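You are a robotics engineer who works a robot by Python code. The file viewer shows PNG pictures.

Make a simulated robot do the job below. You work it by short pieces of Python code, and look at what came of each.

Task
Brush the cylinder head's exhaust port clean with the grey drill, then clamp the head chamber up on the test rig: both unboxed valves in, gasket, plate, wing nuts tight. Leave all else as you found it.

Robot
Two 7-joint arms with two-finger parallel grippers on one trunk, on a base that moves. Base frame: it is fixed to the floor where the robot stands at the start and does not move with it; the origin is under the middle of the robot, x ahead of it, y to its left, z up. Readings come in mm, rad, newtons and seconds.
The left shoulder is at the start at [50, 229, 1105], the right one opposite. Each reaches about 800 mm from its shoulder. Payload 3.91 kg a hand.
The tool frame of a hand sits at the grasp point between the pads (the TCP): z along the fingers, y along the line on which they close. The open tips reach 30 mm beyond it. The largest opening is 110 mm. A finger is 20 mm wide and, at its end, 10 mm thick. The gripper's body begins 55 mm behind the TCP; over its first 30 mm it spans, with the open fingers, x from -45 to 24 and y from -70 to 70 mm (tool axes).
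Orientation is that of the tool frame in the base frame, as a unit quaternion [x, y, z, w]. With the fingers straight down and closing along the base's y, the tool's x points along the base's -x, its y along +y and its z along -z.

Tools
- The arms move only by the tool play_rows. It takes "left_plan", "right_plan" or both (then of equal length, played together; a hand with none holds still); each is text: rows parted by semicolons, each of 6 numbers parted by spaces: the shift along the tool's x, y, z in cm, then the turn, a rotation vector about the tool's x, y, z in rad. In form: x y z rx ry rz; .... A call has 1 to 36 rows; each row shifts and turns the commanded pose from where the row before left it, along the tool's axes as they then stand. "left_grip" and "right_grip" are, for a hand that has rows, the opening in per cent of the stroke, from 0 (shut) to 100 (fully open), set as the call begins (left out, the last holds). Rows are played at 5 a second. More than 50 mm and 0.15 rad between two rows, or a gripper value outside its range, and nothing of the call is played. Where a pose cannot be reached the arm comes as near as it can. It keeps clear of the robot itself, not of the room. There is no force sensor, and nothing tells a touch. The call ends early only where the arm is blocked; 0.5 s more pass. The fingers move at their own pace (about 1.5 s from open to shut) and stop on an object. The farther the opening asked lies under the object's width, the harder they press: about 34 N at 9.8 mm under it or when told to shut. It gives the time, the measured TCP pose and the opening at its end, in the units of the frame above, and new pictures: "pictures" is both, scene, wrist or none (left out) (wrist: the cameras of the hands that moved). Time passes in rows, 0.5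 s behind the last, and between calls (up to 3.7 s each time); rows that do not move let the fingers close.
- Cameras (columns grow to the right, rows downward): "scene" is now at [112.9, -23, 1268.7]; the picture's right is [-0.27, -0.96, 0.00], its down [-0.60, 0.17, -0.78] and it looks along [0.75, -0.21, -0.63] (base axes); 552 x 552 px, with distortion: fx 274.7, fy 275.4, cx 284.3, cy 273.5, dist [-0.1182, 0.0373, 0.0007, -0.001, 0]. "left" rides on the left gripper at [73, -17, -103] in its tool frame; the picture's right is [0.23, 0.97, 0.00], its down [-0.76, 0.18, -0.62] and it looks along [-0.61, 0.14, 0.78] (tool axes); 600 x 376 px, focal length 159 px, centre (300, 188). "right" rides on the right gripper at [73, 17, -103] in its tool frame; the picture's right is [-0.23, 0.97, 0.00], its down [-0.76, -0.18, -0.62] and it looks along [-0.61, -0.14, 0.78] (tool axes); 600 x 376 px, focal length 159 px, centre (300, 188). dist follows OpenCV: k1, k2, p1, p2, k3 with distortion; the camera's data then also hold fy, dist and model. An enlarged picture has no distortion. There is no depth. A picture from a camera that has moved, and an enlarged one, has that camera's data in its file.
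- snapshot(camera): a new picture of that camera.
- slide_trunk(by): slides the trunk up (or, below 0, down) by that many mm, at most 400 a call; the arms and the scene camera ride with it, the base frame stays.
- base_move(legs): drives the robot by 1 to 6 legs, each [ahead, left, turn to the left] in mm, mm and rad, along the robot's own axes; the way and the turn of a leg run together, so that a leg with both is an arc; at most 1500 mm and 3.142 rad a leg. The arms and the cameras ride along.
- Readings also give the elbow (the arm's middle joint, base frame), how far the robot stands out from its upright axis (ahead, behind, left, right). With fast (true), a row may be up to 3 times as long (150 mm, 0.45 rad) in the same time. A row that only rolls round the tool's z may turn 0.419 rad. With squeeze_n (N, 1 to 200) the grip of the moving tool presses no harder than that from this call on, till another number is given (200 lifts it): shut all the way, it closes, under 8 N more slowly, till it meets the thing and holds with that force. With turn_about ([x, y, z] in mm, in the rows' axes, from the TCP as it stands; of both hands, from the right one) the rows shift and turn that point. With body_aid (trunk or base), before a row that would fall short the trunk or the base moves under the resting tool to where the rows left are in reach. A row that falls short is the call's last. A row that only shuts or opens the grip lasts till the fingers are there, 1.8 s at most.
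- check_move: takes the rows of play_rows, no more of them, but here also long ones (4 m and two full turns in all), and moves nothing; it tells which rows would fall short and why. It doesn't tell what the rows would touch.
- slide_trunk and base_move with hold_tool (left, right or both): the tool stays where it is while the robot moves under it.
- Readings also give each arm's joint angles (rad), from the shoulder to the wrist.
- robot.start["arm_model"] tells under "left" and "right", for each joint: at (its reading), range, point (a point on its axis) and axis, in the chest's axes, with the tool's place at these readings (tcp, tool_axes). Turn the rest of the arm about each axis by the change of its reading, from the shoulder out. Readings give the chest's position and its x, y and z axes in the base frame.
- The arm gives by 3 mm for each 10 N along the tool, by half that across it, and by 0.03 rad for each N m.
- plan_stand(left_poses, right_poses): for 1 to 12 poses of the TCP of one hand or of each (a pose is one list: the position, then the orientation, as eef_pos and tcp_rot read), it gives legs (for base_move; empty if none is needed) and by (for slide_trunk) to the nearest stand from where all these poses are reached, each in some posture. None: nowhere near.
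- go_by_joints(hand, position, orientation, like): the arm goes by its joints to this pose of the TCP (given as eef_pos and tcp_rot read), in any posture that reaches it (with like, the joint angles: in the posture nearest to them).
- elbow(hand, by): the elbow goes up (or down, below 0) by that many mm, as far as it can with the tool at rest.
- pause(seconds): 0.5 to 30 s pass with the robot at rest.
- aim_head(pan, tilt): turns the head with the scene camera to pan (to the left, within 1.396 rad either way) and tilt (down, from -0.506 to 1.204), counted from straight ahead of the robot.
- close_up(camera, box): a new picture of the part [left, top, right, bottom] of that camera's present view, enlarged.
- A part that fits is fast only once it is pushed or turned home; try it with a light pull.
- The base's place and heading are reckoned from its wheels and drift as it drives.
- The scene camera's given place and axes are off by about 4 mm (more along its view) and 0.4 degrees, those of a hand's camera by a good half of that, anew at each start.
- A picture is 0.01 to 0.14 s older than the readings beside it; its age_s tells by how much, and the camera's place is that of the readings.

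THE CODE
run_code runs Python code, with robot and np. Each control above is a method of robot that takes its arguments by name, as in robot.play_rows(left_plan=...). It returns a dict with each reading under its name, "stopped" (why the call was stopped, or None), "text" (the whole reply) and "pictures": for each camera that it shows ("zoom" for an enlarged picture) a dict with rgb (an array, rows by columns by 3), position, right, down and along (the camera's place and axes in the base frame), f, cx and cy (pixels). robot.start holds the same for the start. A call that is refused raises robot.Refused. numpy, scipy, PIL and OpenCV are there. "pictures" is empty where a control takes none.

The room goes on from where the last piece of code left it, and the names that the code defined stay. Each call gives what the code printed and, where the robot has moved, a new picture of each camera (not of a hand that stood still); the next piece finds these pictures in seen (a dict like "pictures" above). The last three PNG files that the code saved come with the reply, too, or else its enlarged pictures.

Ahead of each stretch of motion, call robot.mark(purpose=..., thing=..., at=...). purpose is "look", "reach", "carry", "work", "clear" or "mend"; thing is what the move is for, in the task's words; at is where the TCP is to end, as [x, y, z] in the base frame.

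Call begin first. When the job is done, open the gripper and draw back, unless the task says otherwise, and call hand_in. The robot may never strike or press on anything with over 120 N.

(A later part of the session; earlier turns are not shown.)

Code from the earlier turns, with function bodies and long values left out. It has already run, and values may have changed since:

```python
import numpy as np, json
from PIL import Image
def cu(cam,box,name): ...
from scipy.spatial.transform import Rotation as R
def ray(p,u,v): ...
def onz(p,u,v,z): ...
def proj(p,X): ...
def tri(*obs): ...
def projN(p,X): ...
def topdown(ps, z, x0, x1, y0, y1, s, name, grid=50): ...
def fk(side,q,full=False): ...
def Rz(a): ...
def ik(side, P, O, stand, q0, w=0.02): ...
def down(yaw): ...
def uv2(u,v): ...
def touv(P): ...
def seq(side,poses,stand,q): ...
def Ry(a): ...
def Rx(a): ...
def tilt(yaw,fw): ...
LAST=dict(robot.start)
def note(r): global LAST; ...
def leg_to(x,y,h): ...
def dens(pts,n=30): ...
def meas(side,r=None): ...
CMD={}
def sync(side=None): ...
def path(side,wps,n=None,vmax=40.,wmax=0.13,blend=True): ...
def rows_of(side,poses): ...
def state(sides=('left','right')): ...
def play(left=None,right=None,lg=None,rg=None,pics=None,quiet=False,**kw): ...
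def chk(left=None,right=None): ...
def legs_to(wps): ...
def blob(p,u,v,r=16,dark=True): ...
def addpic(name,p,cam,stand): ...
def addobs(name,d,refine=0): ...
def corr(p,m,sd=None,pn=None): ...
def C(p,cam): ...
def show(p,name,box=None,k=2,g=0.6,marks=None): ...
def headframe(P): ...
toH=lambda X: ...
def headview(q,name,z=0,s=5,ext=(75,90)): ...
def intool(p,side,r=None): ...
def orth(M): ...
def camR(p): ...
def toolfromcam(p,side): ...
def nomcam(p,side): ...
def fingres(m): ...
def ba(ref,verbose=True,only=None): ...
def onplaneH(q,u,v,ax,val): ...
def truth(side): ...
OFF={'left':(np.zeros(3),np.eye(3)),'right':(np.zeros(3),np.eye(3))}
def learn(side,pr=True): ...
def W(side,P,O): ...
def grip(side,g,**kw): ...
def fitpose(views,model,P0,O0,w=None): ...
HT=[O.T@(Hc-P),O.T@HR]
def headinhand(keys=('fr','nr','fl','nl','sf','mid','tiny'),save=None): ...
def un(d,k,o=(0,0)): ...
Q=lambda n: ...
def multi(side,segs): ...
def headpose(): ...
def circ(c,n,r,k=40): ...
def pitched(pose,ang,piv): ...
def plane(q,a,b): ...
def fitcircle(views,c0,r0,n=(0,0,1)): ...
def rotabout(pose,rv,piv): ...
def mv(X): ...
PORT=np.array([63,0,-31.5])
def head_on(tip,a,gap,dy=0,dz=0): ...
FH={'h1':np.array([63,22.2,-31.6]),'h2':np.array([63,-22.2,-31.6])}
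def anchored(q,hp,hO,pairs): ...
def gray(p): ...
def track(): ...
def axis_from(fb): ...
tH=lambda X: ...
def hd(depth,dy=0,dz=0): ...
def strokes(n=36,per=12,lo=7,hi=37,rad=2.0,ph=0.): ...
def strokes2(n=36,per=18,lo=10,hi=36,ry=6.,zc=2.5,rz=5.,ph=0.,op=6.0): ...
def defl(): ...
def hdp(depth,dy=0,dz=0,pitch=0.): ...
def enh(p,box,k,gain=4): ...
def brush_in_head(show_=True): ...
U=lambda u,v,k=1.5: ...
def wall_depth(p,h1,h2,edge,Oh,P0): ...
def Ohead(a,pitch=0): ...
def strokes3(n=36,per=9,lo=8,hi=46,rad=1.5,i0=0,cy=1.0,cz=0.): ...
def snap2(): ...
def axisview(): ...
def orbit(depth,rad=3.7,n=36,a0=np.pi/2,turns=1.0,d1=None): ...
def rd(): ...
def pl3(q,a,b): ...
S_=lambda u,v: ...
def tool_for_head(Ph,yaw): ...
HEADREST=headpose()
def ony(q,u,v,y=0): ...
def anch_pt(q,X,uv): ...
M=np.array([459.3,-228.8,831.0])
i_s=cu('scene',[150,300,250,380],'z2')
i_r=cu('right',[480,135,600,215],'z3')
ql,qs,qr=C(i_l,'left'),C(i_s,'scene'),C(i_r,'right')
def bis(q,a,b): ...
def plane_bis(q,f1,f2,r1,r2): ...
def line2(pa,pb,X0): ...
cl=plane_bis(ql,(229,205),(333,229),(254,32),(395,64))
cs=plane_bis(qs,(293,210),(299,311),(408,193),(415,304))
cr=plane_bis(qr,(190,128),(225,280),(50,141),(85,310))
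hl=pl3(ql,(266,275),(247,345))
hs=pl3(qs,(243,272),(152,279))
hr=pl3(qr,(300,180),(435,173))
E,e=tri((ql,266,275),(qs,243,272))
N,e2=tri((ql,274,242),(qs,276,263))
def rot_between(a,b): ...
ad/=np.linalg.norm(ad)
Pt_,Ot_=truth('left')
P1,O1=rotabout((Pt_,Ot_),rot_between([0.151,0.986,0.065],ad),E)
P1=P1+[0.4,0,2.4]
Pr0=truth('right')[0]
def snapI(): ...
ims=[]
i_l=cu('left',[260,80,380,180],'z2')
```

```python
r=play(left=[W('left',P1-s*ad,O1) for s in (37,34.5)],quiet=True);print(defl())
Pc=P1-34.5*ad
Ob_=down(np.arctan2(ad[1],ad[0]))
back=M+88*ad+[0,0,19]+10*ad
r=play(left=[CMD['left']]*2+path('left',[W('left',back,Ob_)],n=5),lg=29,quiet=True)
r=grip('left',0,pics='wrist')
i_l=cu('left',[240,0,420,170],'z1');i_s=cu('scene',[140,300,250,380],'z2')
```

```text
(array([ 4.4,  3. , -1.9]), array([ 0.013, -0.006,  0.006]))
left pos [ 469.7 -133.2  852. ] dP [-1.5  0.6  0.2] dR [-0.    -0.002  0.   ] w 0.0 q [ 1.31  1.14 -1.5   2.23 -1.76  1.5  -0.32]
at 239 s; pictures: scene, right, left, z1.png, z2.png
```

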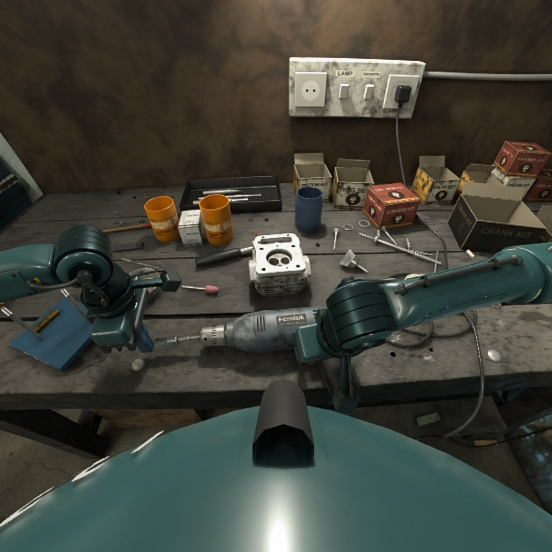

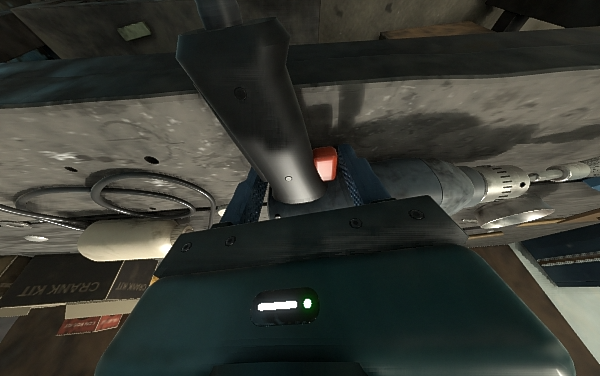

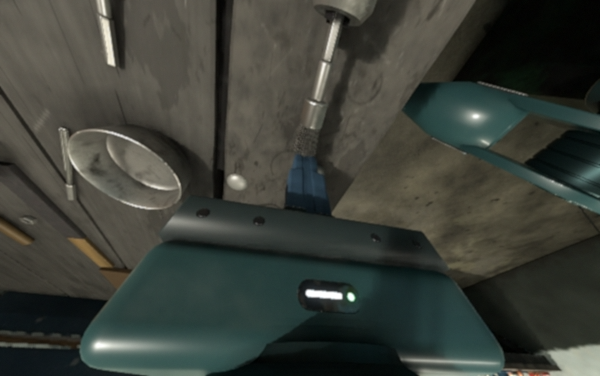

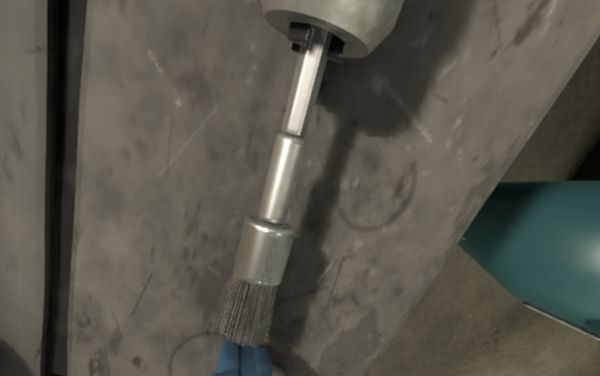

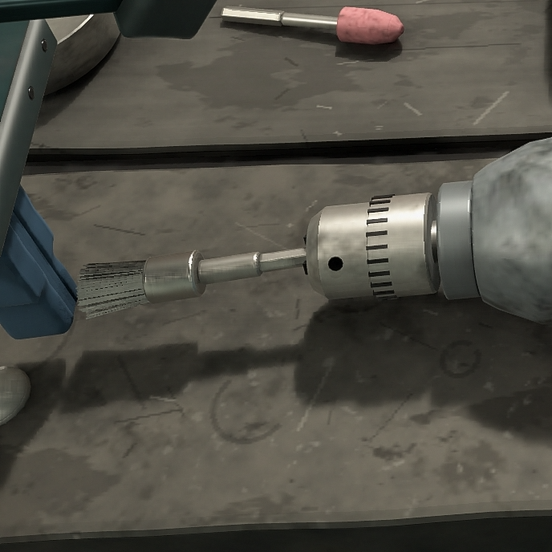

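```python
ims=[]
def snapI2(): ims.append(robot.close_up(camera='scene',box=[150,315,250,365])['pictures']['zoom']['rgb'][170:370,10:530])
P,O=CMD['left'];Pr0=truth('right')[0];snapI2();print(defl())
r=play(left=[(P-s*ad,O) for s in (3,6,8,10,12)],quiet=True);print(12,defl(),truth('right')[0]-Pr0);snapI2()
r=play(left=[(P-s*ad,O) for s in (14,16,18)],quiet=True);print(18,defl(),truth('right')[0]-Pr0,LAST['right_gripper_width']);snapI2()
Ppush=(P,O)
Image.fromarray(np.concatenate(ims,0)).resize((780,900),Image.BICUBIC).save('z1.png')
i_l=cu('left',[240,20,420,170],'z2')
```

```text
(array([ 0.1,  0.1, -1. ]), array([-0.002, -0.001,  0.001]))
12 (array([ 3.9,  6. , -0.5]), array([ 0.012, -0.003,  0.007])) [ 0.12  -0.504  0.188]
18 (array([ 3.7,  7.7, -0.1]), array([ 0.02 , -0.005,  0.012])) [-1.692 -1.878 -1.401] 69.4
at 241 s; pictures: scene, left, z1.png, z2.png
```

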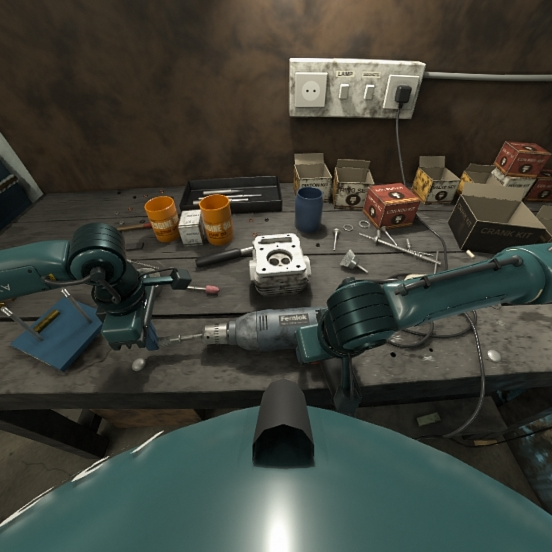

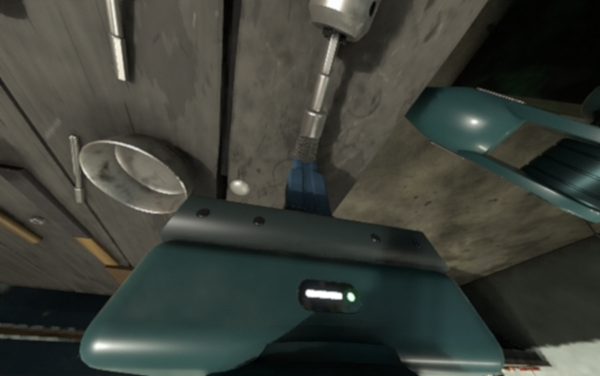

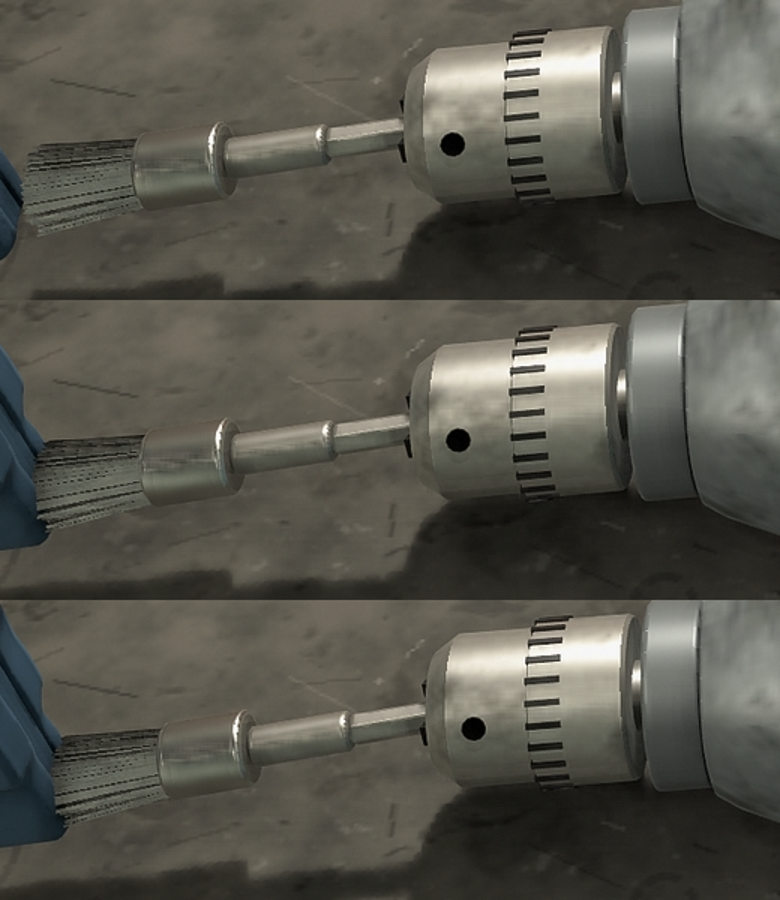

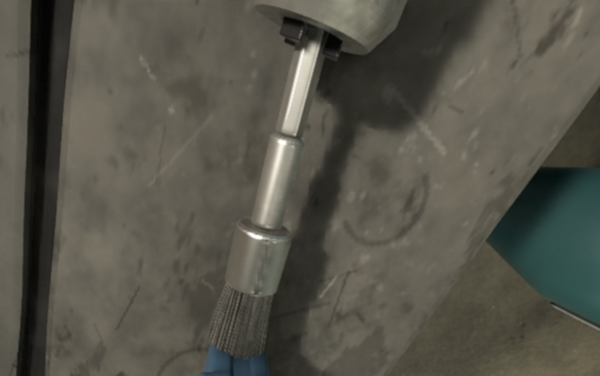

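```python
i_s=robot.close_up(camera='scene',box=[150,315,250,365])['pictures']['zoom']
qs,ql=C(i_s,'scene'),C(i_l,'left')
SS=lambda u,v:(u/1.5+10,(v-600)/1.5+170)
ff,e1=tri((qs,*SS(165,766)),(ql,249,291));stp,e2=tri((qs,*SS(346,731)),(ql,289,137));root,e3=tri((qs,*SS(432,716)),(ql,312,30))
print(ff,e1,stp,e2,root,e3);d=(ff-root)/np.linalg.norm(ff-root);print(d,np.linalg.norm(stp-root))
cs=plane_bis(qs,SS(457,634),SS(465,787),SS(628,614),SS(637,780));print(cs[0]@root-cs[1]);dd=np.cross(cs[0],[0,0,1]);print(dd/np.linalg.norm(dd))
print(truth('left'))
```

```text
[ 471.093 -173.934  827.777] [0.5, 0.5] [ 467.068 -214.645  830.785] [0.5, 0.5] [ 465.885 -233.839  830.996] [1.0, 1.0]
[ 0.087  0.995 -0.053] 19.23178098977011
0.37673333557847855
[ 0.182  0.983 -0.   ]
(array([ 472.518, -143.933,  851.607]), array([[-0.117, -0.993,  0.003],
       [-0.993,  0.117,  0.02 ],
       [-0.021, -0.001, -1.   ]]))
at 241 s; pictures: 423_zoom.png
```

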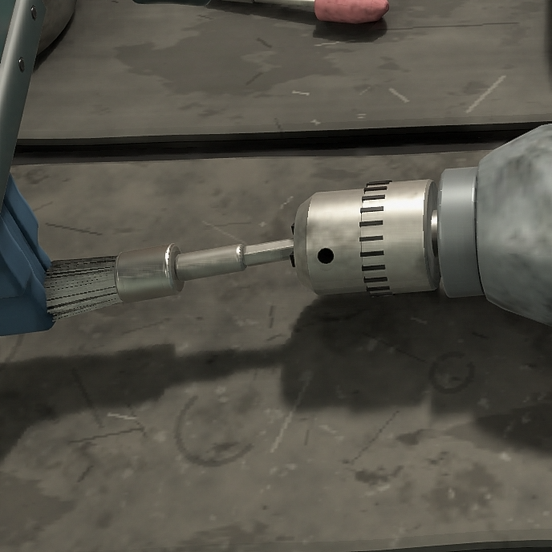

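```python
P,O=Ppush;ims=[];sh=np.array([6.5,-1.0,5.0]);ad2=np.array([0.165,0.986,0.0])
r=play(left=[(P-15*ad,O),(P-15*ad+0.5*sh,O),(P-15*ad+sh,O),(P-15*ad+sh,O)],quiet=True);print(defl(),truth('right')[0]-Pr0);snapI2()
r=play(left=[(P-15*ad+sh-s*ad2,O) for s in (2.5,5,7.5)],quiet=True);print(defl(),truth('right')[0]-Pr0);snapI2()
Image.fromarray(np.concatenate(ims,0)).resize((780,600),Image.BICUBIC).save('z1.png')
i_l=cu('left',[240,0,420,170],'z2')
```

```text
(array([ 2.5,  4.6, -1.6]), array([ 0.013, -0.001,  0.007])) [-1.938 -1.759 -1.339]
(array([ 4.4,  8.8, -0.6]), array([ 0.026, -0.004,  0.012])) [-1.494 -4.414 -1.419]
at 243 s; pictures: scene, left, z1.png, z2.png
```

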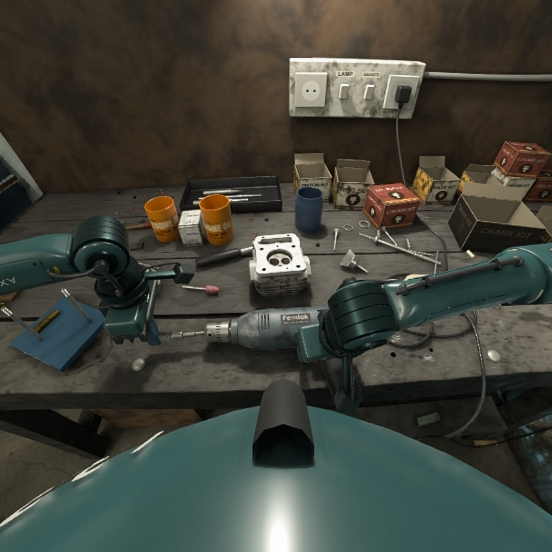

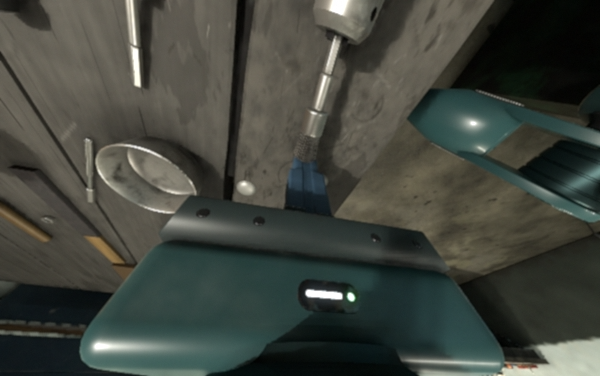

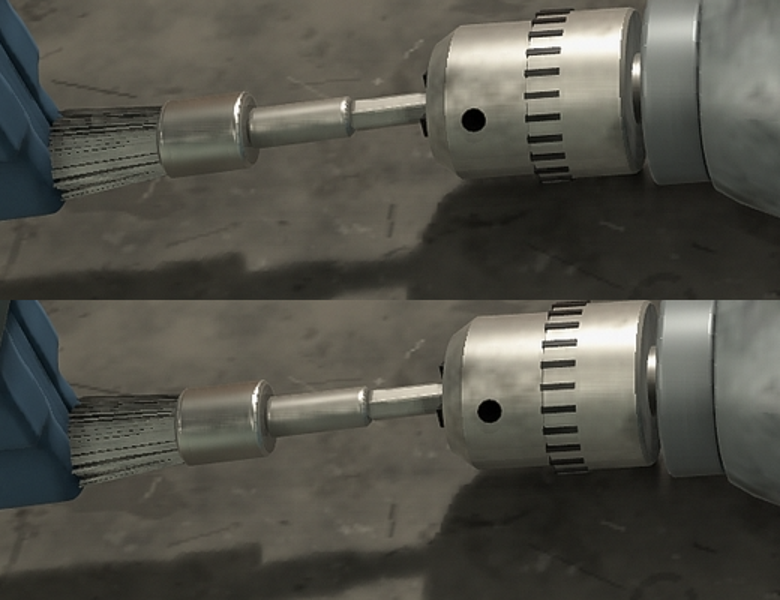

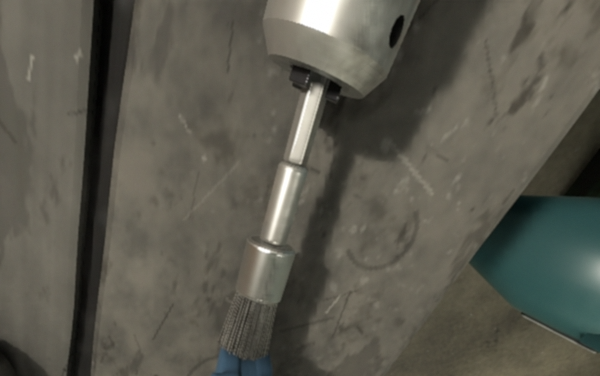

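```python
a_=cu('left',[305,10,360,75],'z1');show(a_,'z1',[100,0,500,376],2,0.7)
b_=cu('scene',[190,318,225,348],'z2');show(b_,'z2',None,1.4,0.8)
c_=cu('right',[510,150,580,195],'z3');show(c_,'z3',None,1.4,0.7)
```

```text
at 243 s; pictures: z1.png, z2.png, z3.png
```

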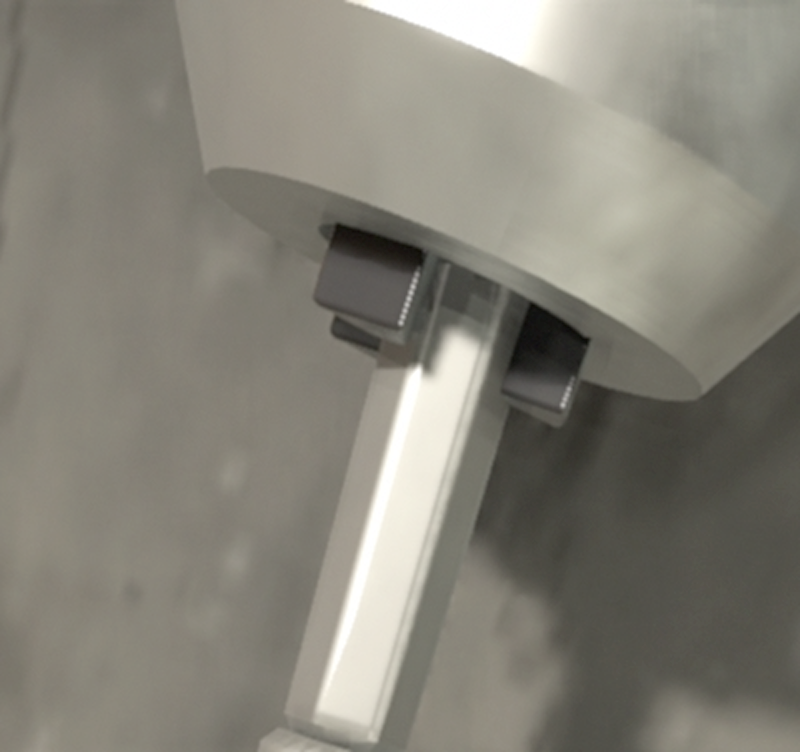

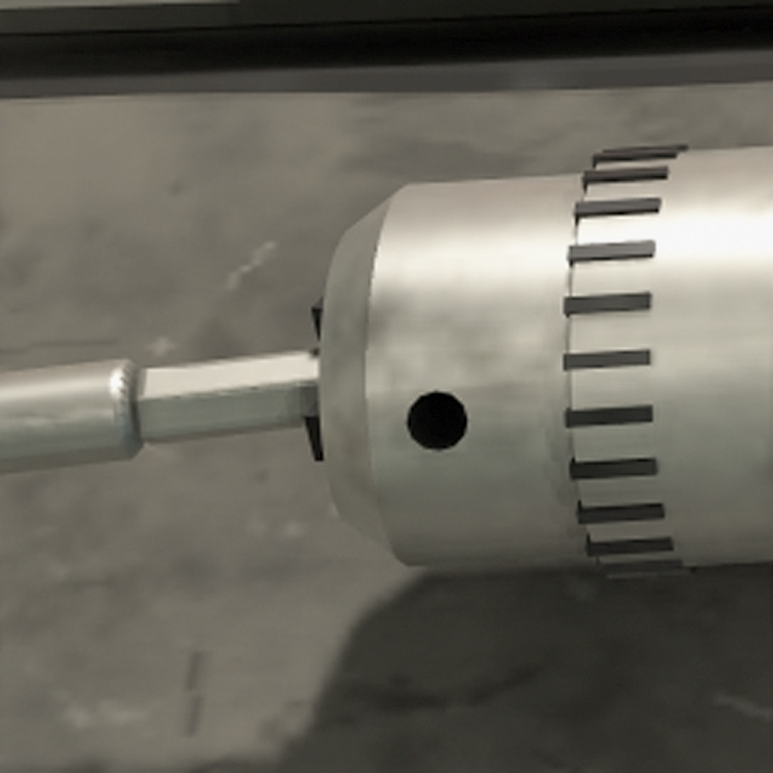

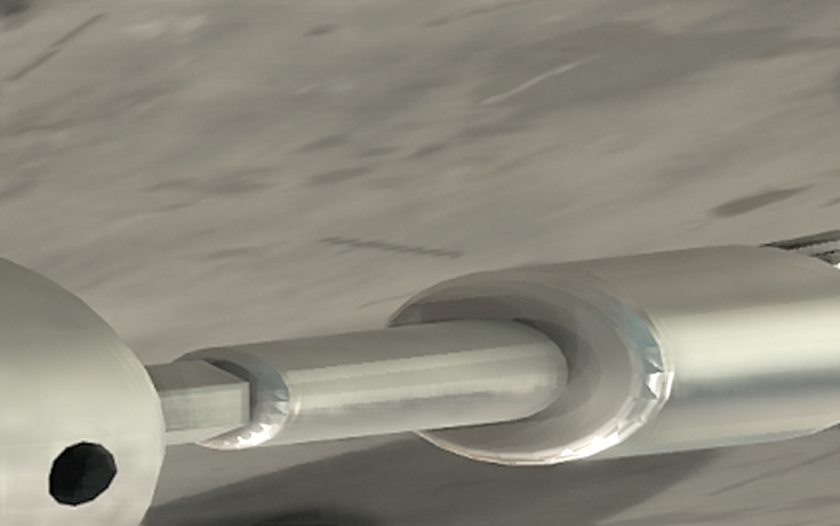

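```python
i_s=robot.close_up(camera='scene',box=[150,315,250,365])['pictures']['zoom']
qs,ql=C(i_s,'scene'),C(i_l,'left');SS=lambda u,v:(u/1.5+10,(v-300)/1.5+170)
ff,e1=tri((qs,*SS(183,425)),(ql,257,301));root,e3=tri((qs,*SS(449,397)),(ql,317,86));d=(ff-root)/np.linalg.norm(ff-root);print(ff,root,d,e1,e3)
Pn,On=CMD['left'];Pt_,Ot_=truth('left');axp=ff+22*d+(Pn-Pt_)
def tw(ang,s,dz=0,dx=0):
    P_,O_=rotabout((Pn,On),ad2*ang,axp);return (P_+s*ad2+[dx,0,dz],O_)
pl=[tw(0,7),tw(0.02,14),tw(0.14,16),tw(0.28,16,-2),tw(0.40,15,-3),tw(0.42,11,-3),tw(0.42,7,-2),tw(0.42,6,1)]
pl2=[tw(a_,s_,2) for a_,s_ in zip(np.linspace(0.38,-0.14,9),np.linspace(6,3,9))]
chk(left=pl+pl2)
ims=[]
r=play(left=pl,quiet=True);print(defl(),truth('right')[0]-Pr0);snapI2()
r=play(left=pl2,quiet=True);print(defl(),truth('right')[0]-Pr0);snapI2()
Image.fromarray(np.concatenate(ims,0)).resize((780,600),Image.BICUBIC).save('z1.png')
i_l=cu('left',[240,0,420,170],'z2');a_=robot.close_up(camera='left',box=[305,10,360,75])['pictures']['zoom'];show(a_,'z3',[100,0,500,376],1.5,0.7)
```

```text
[ 476.877 -179.017  833.482] [ 469.636 -236.788  830.786] [0.124 0.991 0.046] [0.8, 0.8] [0.1, 0.1]
every row is in reach
(array([ 4. ,  3.7, -1.9]), array([ 0.016,  0.   , -0.002])) [-0.436 -0.672 -1.083]
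(array([ 2.8,  5.5, -2.8]), array([0.016, 0.004, 0.006])) [-1.68  -0.887 -0.988]
at 247 s; pictures: scene, left, z1.png, z2.png, z3.png
```

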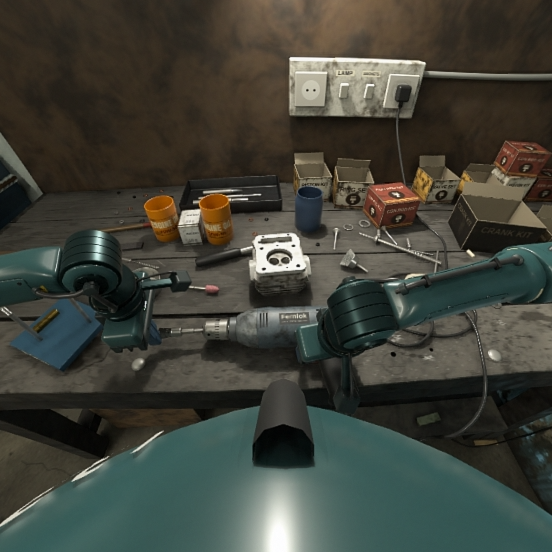

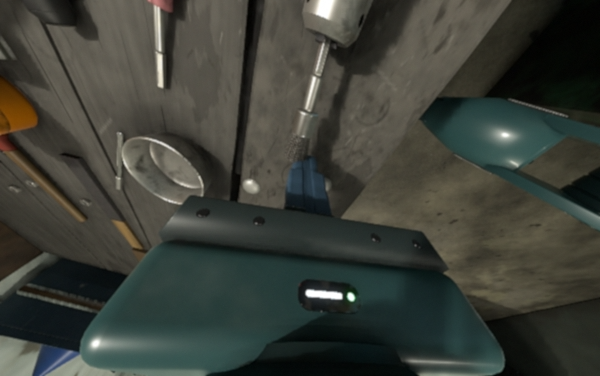

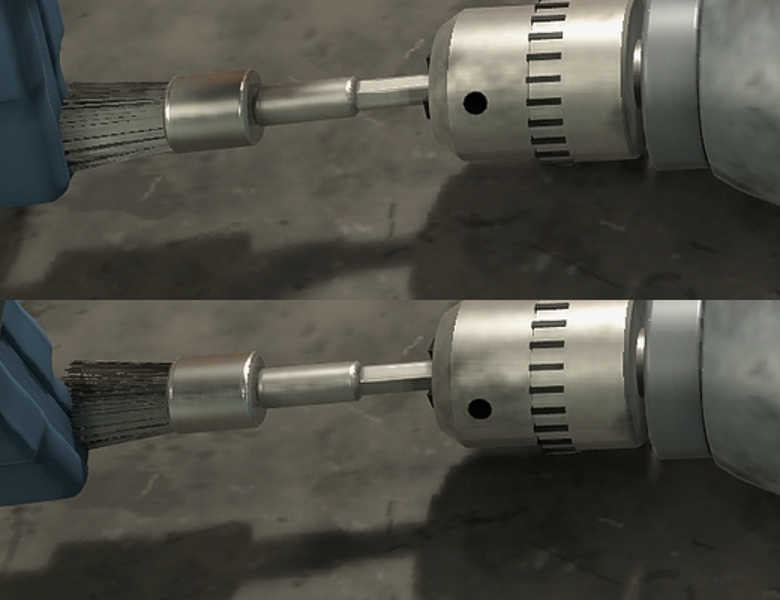

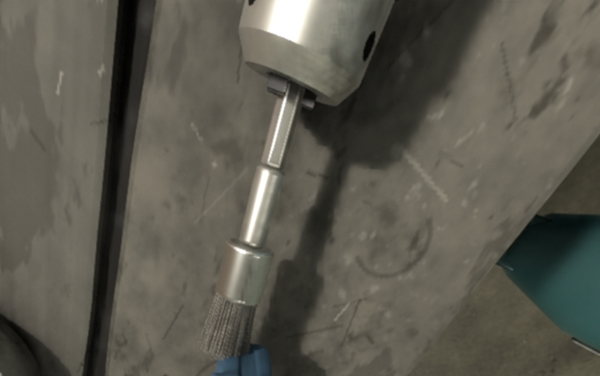

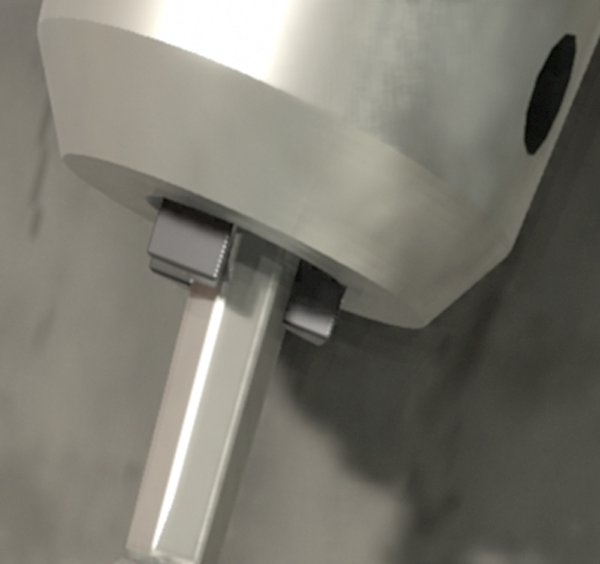

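```python
ims=[]
pl=[tw(a_,s_,1.0,dx) for a_,s_,dx in zip(np.linspace(-0.11,0.05,5),np.linspace(1,-9,5),np.linspace(0.5,3,5))]
r=play(left=pl,quiet=True);print(defl(),truth('right')[0]-Pr0,LAST['right_gripper_width']);snapI2()
i_l=cu('left',[240,0,420,170],'z2')
r=play(left=path('left',[tw(0.05,22,1,3)],n=4),quiet=True);print(defl(),truth('right')[0]-Pr0,LAST['right_gripper_width']);snapI2()
Image.fromarray(np.concatenate(ims,0)).resize((780,600),Image.BICUBIC).save('z1.png')
i_l=cu('left',[240,0,420,170],'z3')
```

```text
(array([ 4.7,  9.6, -0.7]), array([ 0.033, -0.003,  0.014])) [-1.89  -5.494 -0.492] 70.7
(array([ 2.2, -0.4,  0.1]), array([-0.001,  0.001, -0.003])) [-0.551 -1.155  0.374] 68.6
at 250 s; pictures: scene, left, z2.png, z1.png, z3.png
```

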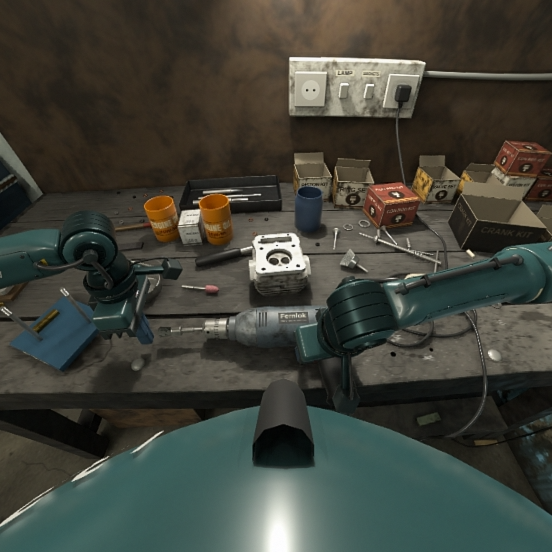

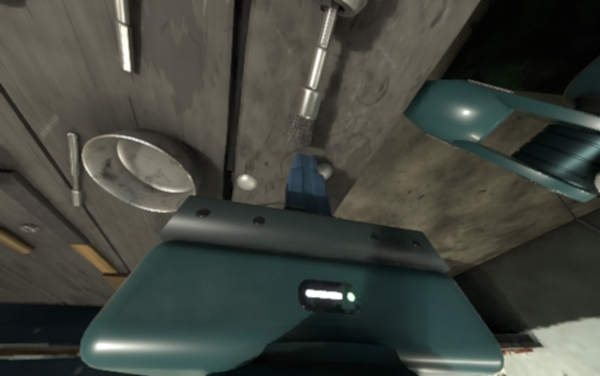

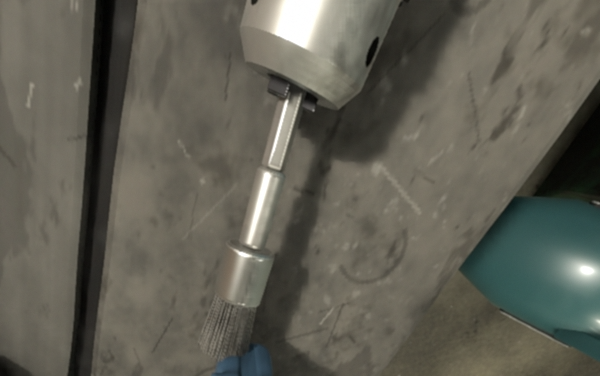

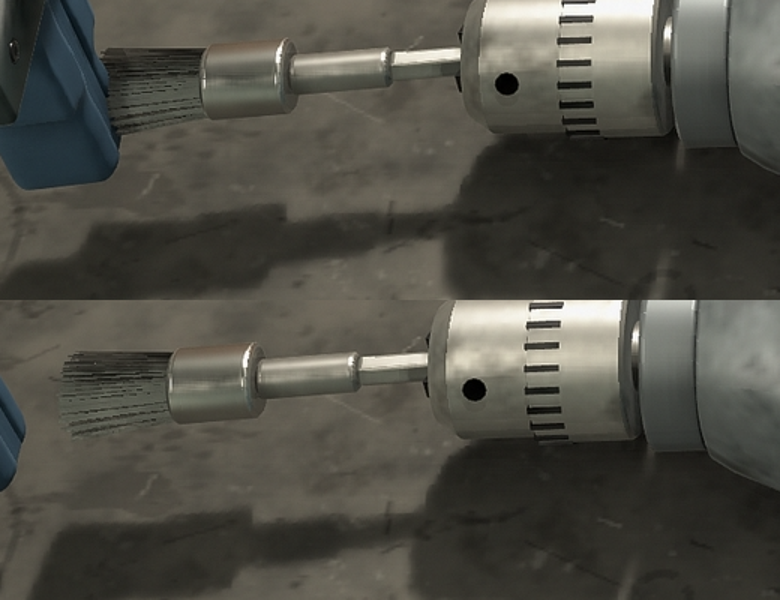

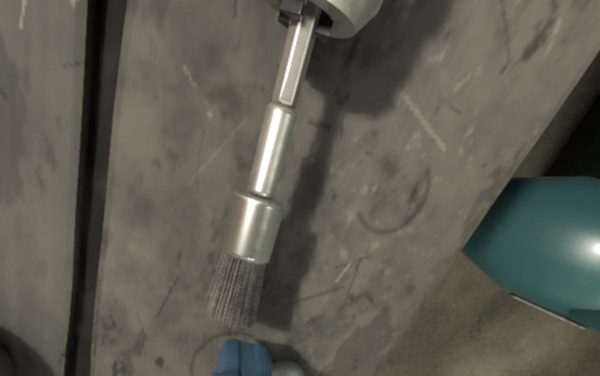

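```python
OFF['left']=(np.array([-1.2,-0.6,0.8]),R.from_rotvec([.002,-.002,.001]).as_matrix())
hp,hO=HEADREST;yawH=np.arctan2(hO[1,0],hO[0,0]);Hc=np.array([hp[0],hp[1],877.6]);HR=Rz(yawH);Og=down(yawH+np.pi)
P,O=CMD['left']
pl=path('left',[(P+[2,5,50],O),W('left',[545,-270,945],Og),W('left',Hc+[-3,15,55],Og),W('left',Hc+[0,0,40],Og)],n=13)
chk(left=pl)
robot.mark(purpose='reach',thing='cylinder head',at=list(Hc+[0,0,13]))
r=play(left=pl,lg=96,pics='wrist');P,O=learn('left')
HT[:]=[O.T@(Hc-P),O.T@HR];headinhand();headinhand(save='z1');print(headpose())
```

```text
every row is in reach
left pos [ 579.  -405.8  919.8] dP [0.3 1.1 1.4] dR [ 0.001 -0.001  0.   ] w 104.7 q [ 1.52  0.16 -1.48  1.21 -1.64  1.64 -0.4 ]
left true [ 580.2  -405.64  918.36] cmd-true [-1.53 -1.21  0.04] [-0.     0.001  0.   ]
head in tool [ 1.43  1.11 42.27] [ 0.001  0.009 -0.   ] rms 0.14
head in tool [ 1.44  1.11 42.27] [ 0.001  0.009 -0.   ] rms 0.14
(array([ 579.006, -406.794,  876.083]), array([[-0.148,  0.989, -0.003],
       [-0.989, -0.148,  0.006],
       [ 0.006,  0.004,  1.   ]]))
at 253 s; pictures: scene, left, z1.png
```

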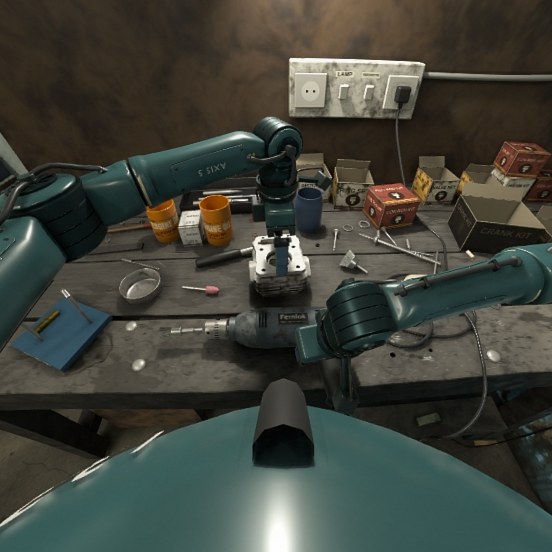

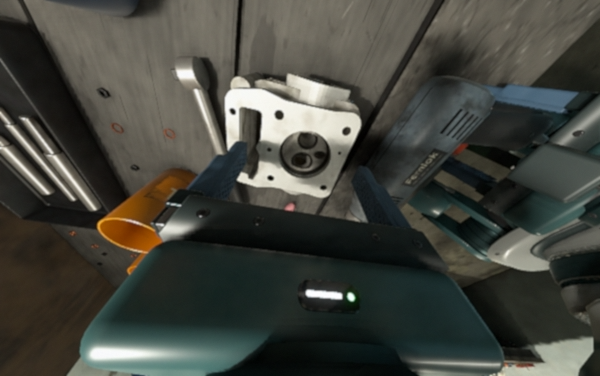

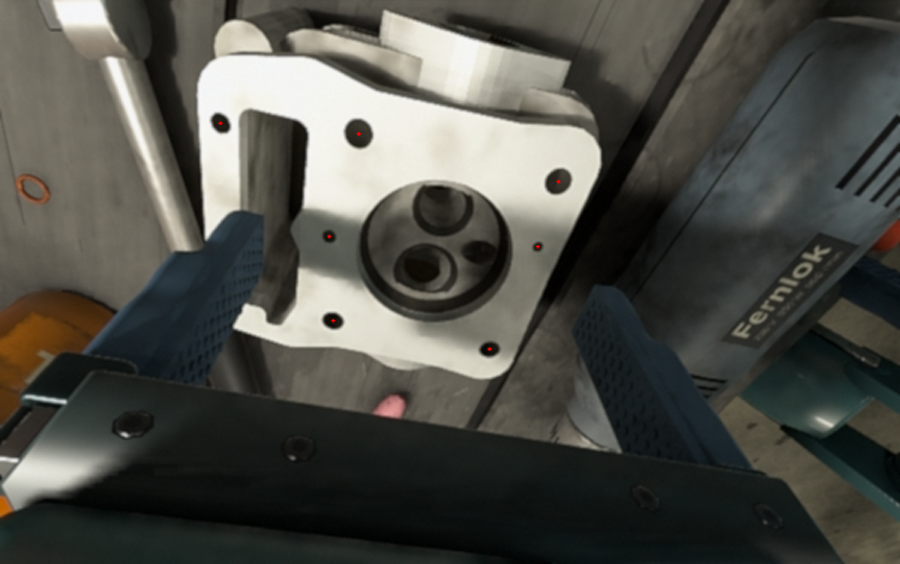

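```python
P,O=CMD['left'];Pg=P+O@(HT[0]-[0,0,12.5])
r=play(left=path('left',[(Pg,O)],n=4),quiet=True);print(defl())
r=grip('left',0,quiet=True);HT[:]=[np.array([0,0,12.5]),np.diag([1,-1,-1.])];headinhand();headinhand();print(LAST['left_gripper_width'])
tipn=np.array([484.,-157.,864.]);a3=np.array([0.17,0.98,0.11]);a3/=np.linalg.norm(a3)
P,O=CMD['left'];Pt,Ot=hdp(-20,0,4,0.0)
pl=path('left',[(P+[0,0,30],O),(P+[-3,25,85],O),(Pt+[25,-80,75],Ot),(Pt+[3,0,45],Ot),(Pt,Ot)],n=17)
chk(left=pl)
robot.mark(purpose='carry',thing="cylinder head's exhaust port",at=list(Pt))
r=play(left=pl,pics='both');learn('left');headinhand()
z=cu('right',[180,60,420,250],'z1');s_=cu('scene',[140,290,320,380],'z2')
```

```text
(array([1. , 2.2, 0.9]), array([ 0.001,  0.   , -0.   ]))
head in tool [-0.58 -0.04 11.94] [-0.004  0.004 -0.001] rms 0.1
head in tool [-0.58 -0.05 11.95] [-0.004  0.004 -0.001] rms 0.1
92.0
every row is in reach
left pos [498.1 -82.6 920.5] dP [ 2.6  0.2 -0.7] dR [-0.004  0.    -0.002] w 92.0 q [ 1.52  1.23 -1.51  2.19 -1.63  1.69 -0.51]
left true [498.83 -81.4  920.4 ] cmd-true [-3.36 -1.39  0.84] [0.005 0.    0.002]
head in tool [-0.61 -0.05 11.98] [-0.003  0.004 -0.001] rms 0.08
at 259 s; pictures: scene, left, z1.png, z2.png
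```

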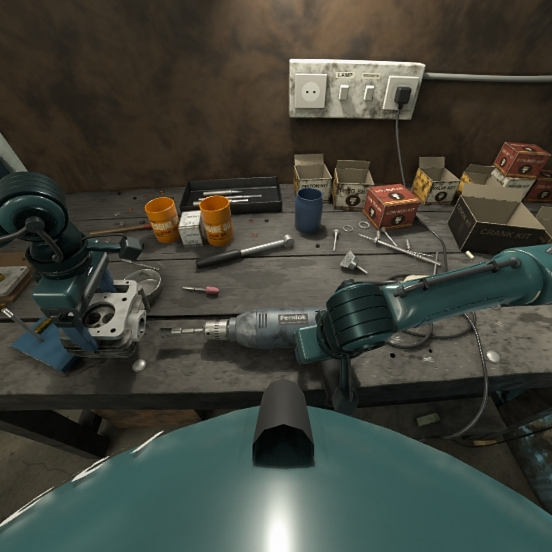

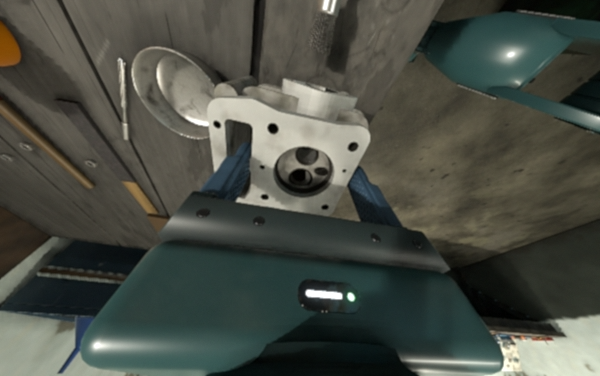

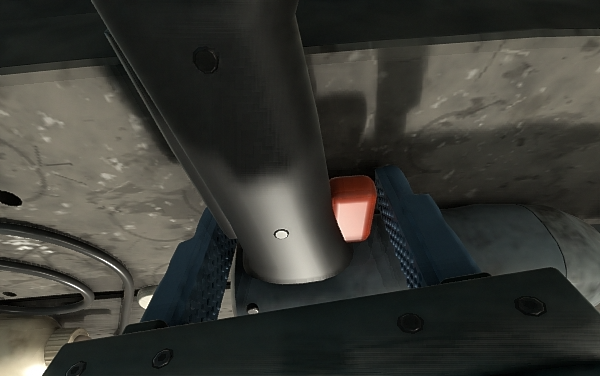

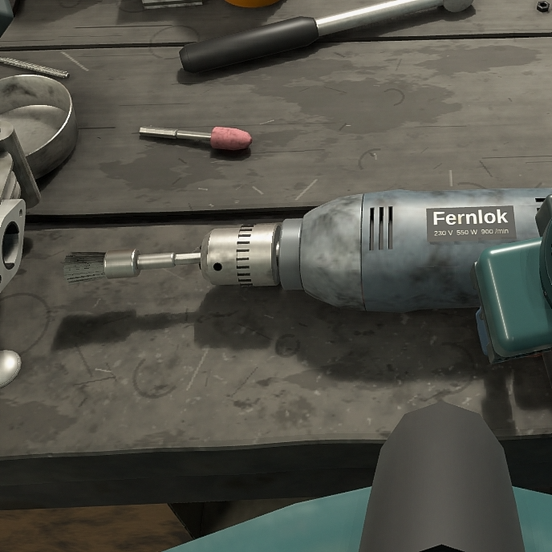

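```python
P,O=CMD['right']
robot.mark(purpose='work',thing='grey drill',at=list(P))
r=play(right=[(P+[0,-1,-2],O)],quiet=True)
r=grip('right',0,quiet=True);CMD_d2=CMD['right']
A=np.array([0.19,0.982,0]);PP=np.array([A[1],-A[0],0]);pv=np.array([380.,-465,800])
t1=rotabout(CMD['right'],PP*0.125,pv);t1=rotabout(t1,PP*0.025,t1[0]);t1=(t1[0]+[0,0,1.5],t1[1])
r=play(right=path('right',[t1],n=6));print(rd())
hp,hO=headpose()
pr_=robot.close_up(camera='right',box=[480,125,600,200])['pictures']['zoom']
ps_=robot.close_up(camera='scene',box=[125,280,215,350])['pictures']['zoom']
pl_=robot.close_up(camera='left',box=[240,0,400,100])['pictures']['zoom']
show(C(pr_,'right'),'z1',None,1.5,0.7,[hp+hO@FH['h1'],hp+hO@FH['h2']]);show(C(ps_,'scene'),'z2',None,1.5,0.9,[hp+hO@FH['h1'],hp+hO@FH['h2']]);show(pl_,'z3',None,1.5,1)
```

```text
right pos [ 378.4 -435.8  837.8] dP [ 0.1  0.5 -1.9] dR [-0.023  0.002  0.004] w 57.4 q [ 1.36  0.68 -1.74  2.33  0.9  -1.32  1.54]
[-0.021  0.003  0.003]
at 263 s; pictures: scene, right, z1.png, z2.png, z3.png
```

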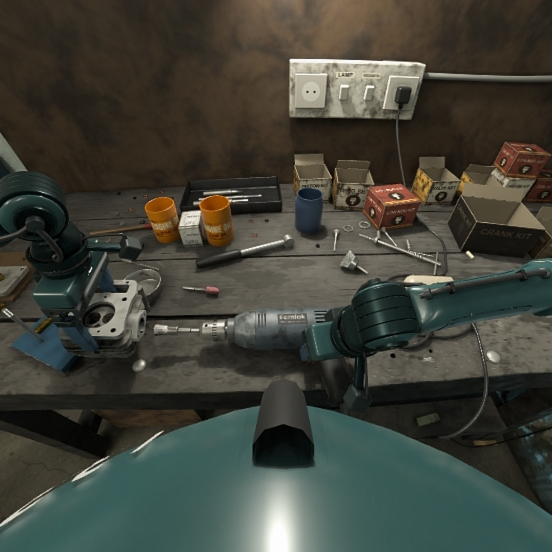

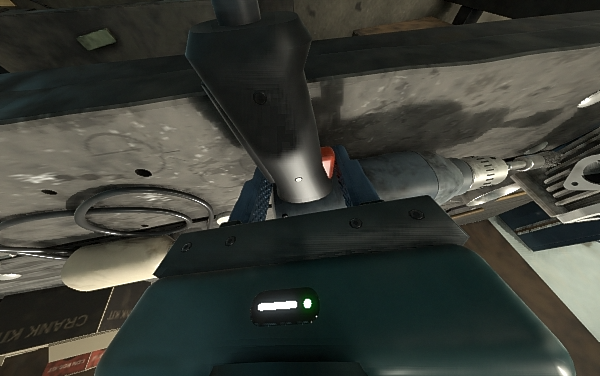

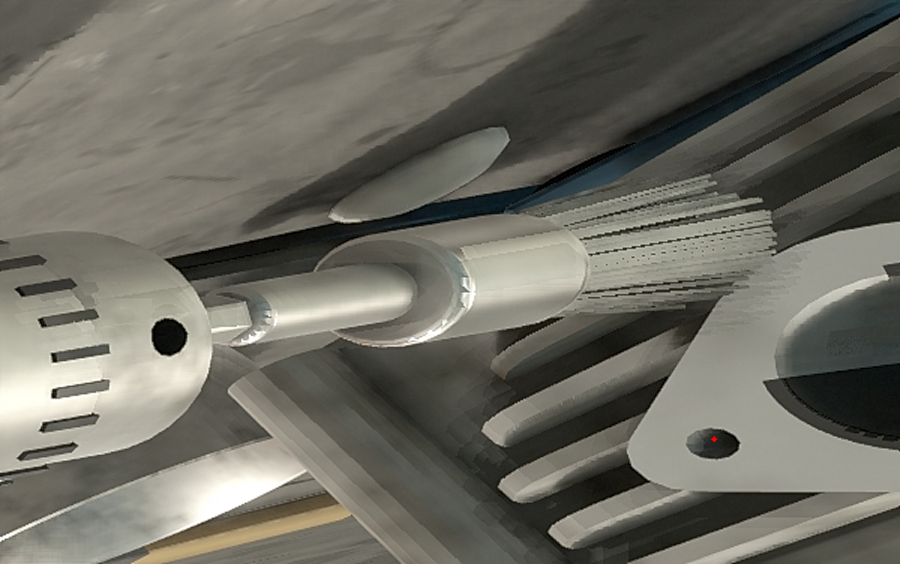

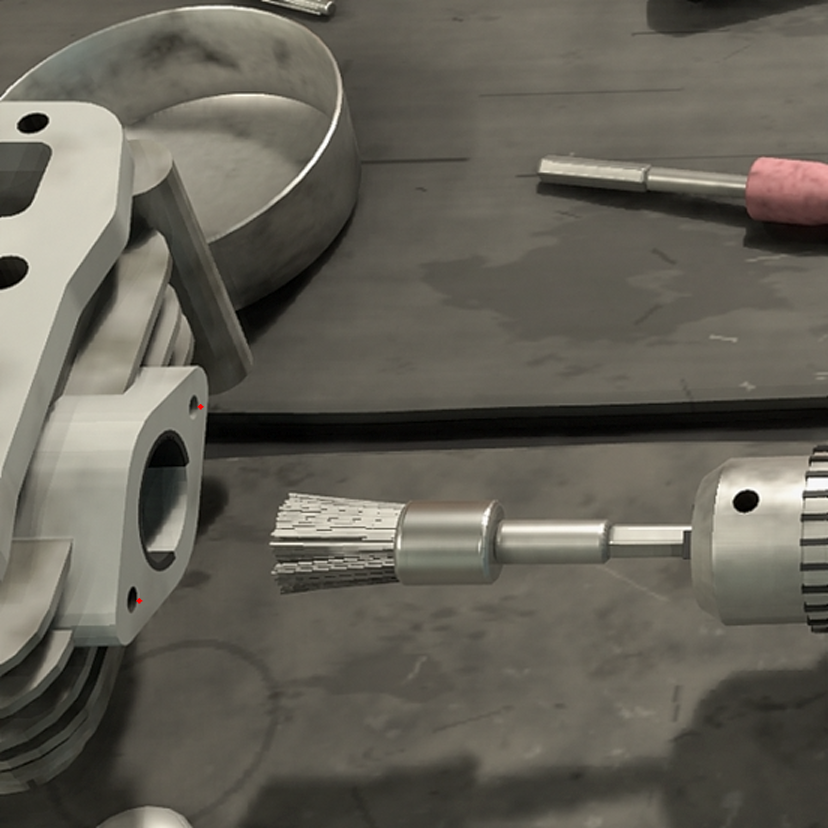

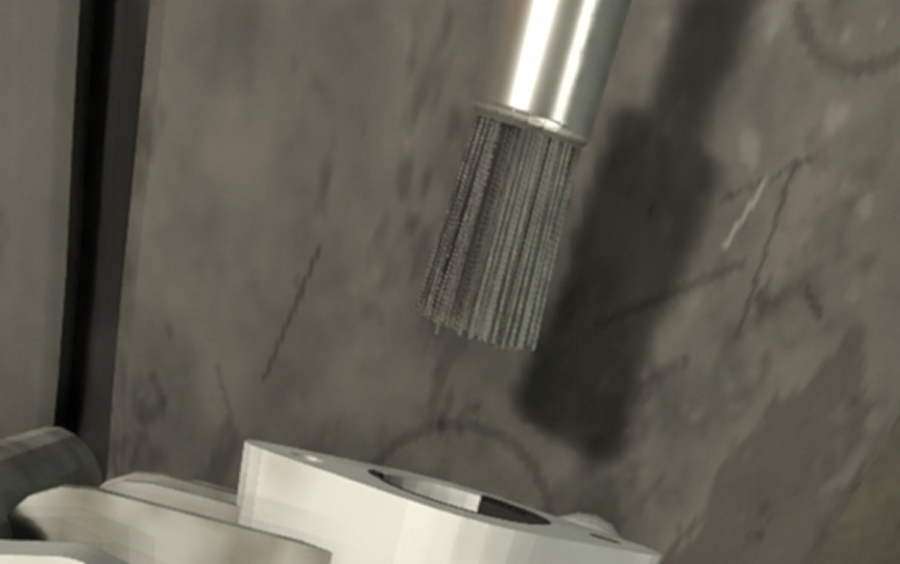

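```python
import inspect
hp,hO=headpose();print(hp,hO.round(3))
pr_=robot.close_up(camera='right',box=[480,125,600,200])['pictures']['zoom']
ps_=robot.close_up(camera='scene',box=[125,280,215,350])['pictures']['zoom']
pl_=robot.close_up(camera='left',box=[240,0,400,100])['pictures']['zoom']
mk=[np.array([hp+hO@FH['h1'],hp+hO@FH['h2'],hp+hO@PORT])]
show(C(pr_,'right'),'a',None,1.5,.6,mk);show(C(ps_,'scene'),'b',None,1.5,.7,mk);show(C(pl_,'left'),'c',None,1.5,.7,mk)
print(pr_['rgb'].shape,ps_['rgb'].shape,pl_['rgb'].shape)
```

```text
[498.395 -79.827 908.752] [[-0.171  0.985 -0.017]
 [-0.98  -0.172 -0.104]
 [-0.105 -0.001  0.994]]
(376, 600, 3) (552, 552, 3) (376, 600, 3)
at 265 s; pictures: a.png, b.png, c.png
```

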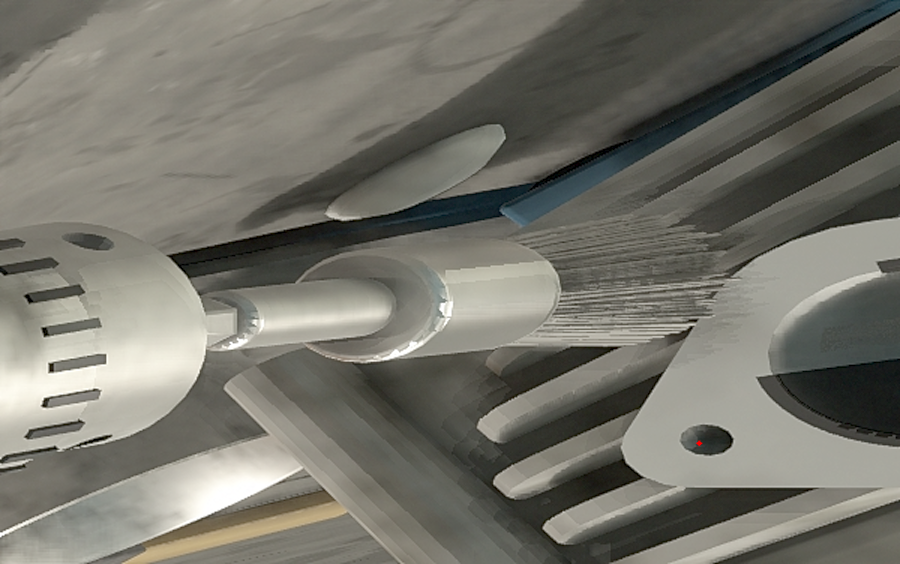

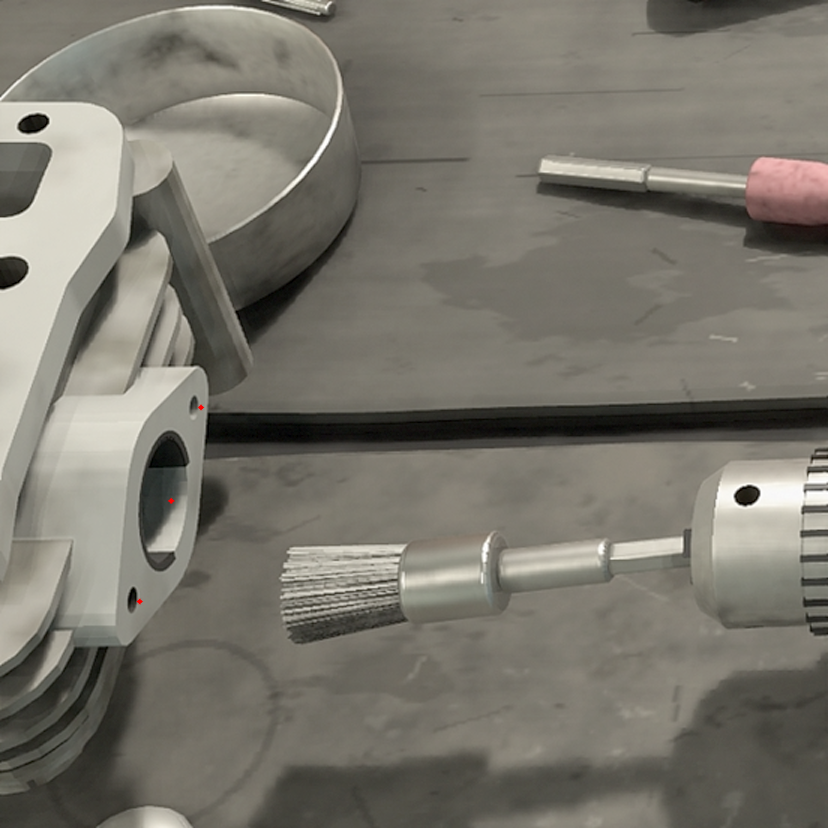

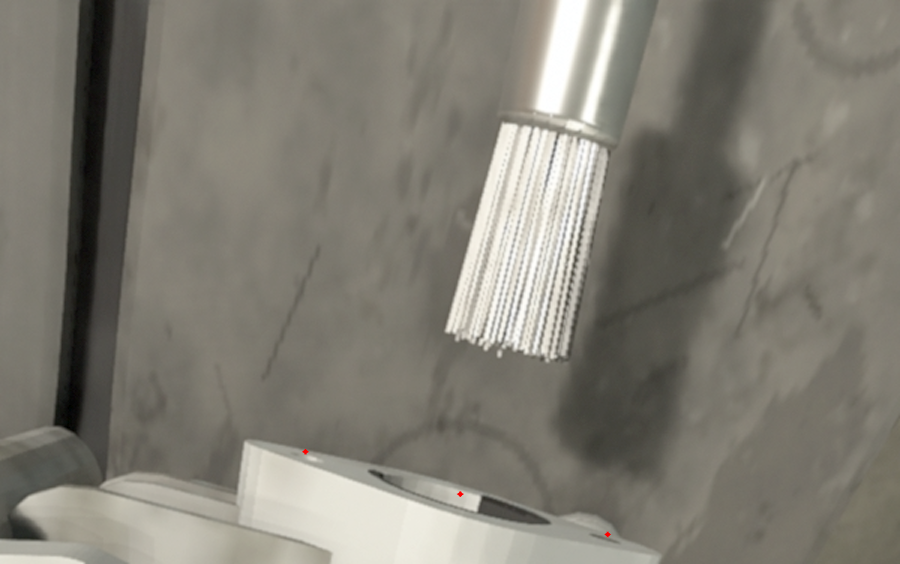

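```python
ims=[]
for i in range(4):
    z=robot.close_up(camera='scene',box=[135,305,225,365])['pictures']['zoom'];ims.append(z['rgb'][130:380])
Image.fromarray(np.concatenate([np.concatenate(ims[:2],1),np.concatenate(ims[2:],1)],0)).save('a.png')
```

```text
at 268 s; pictures: a.png
```

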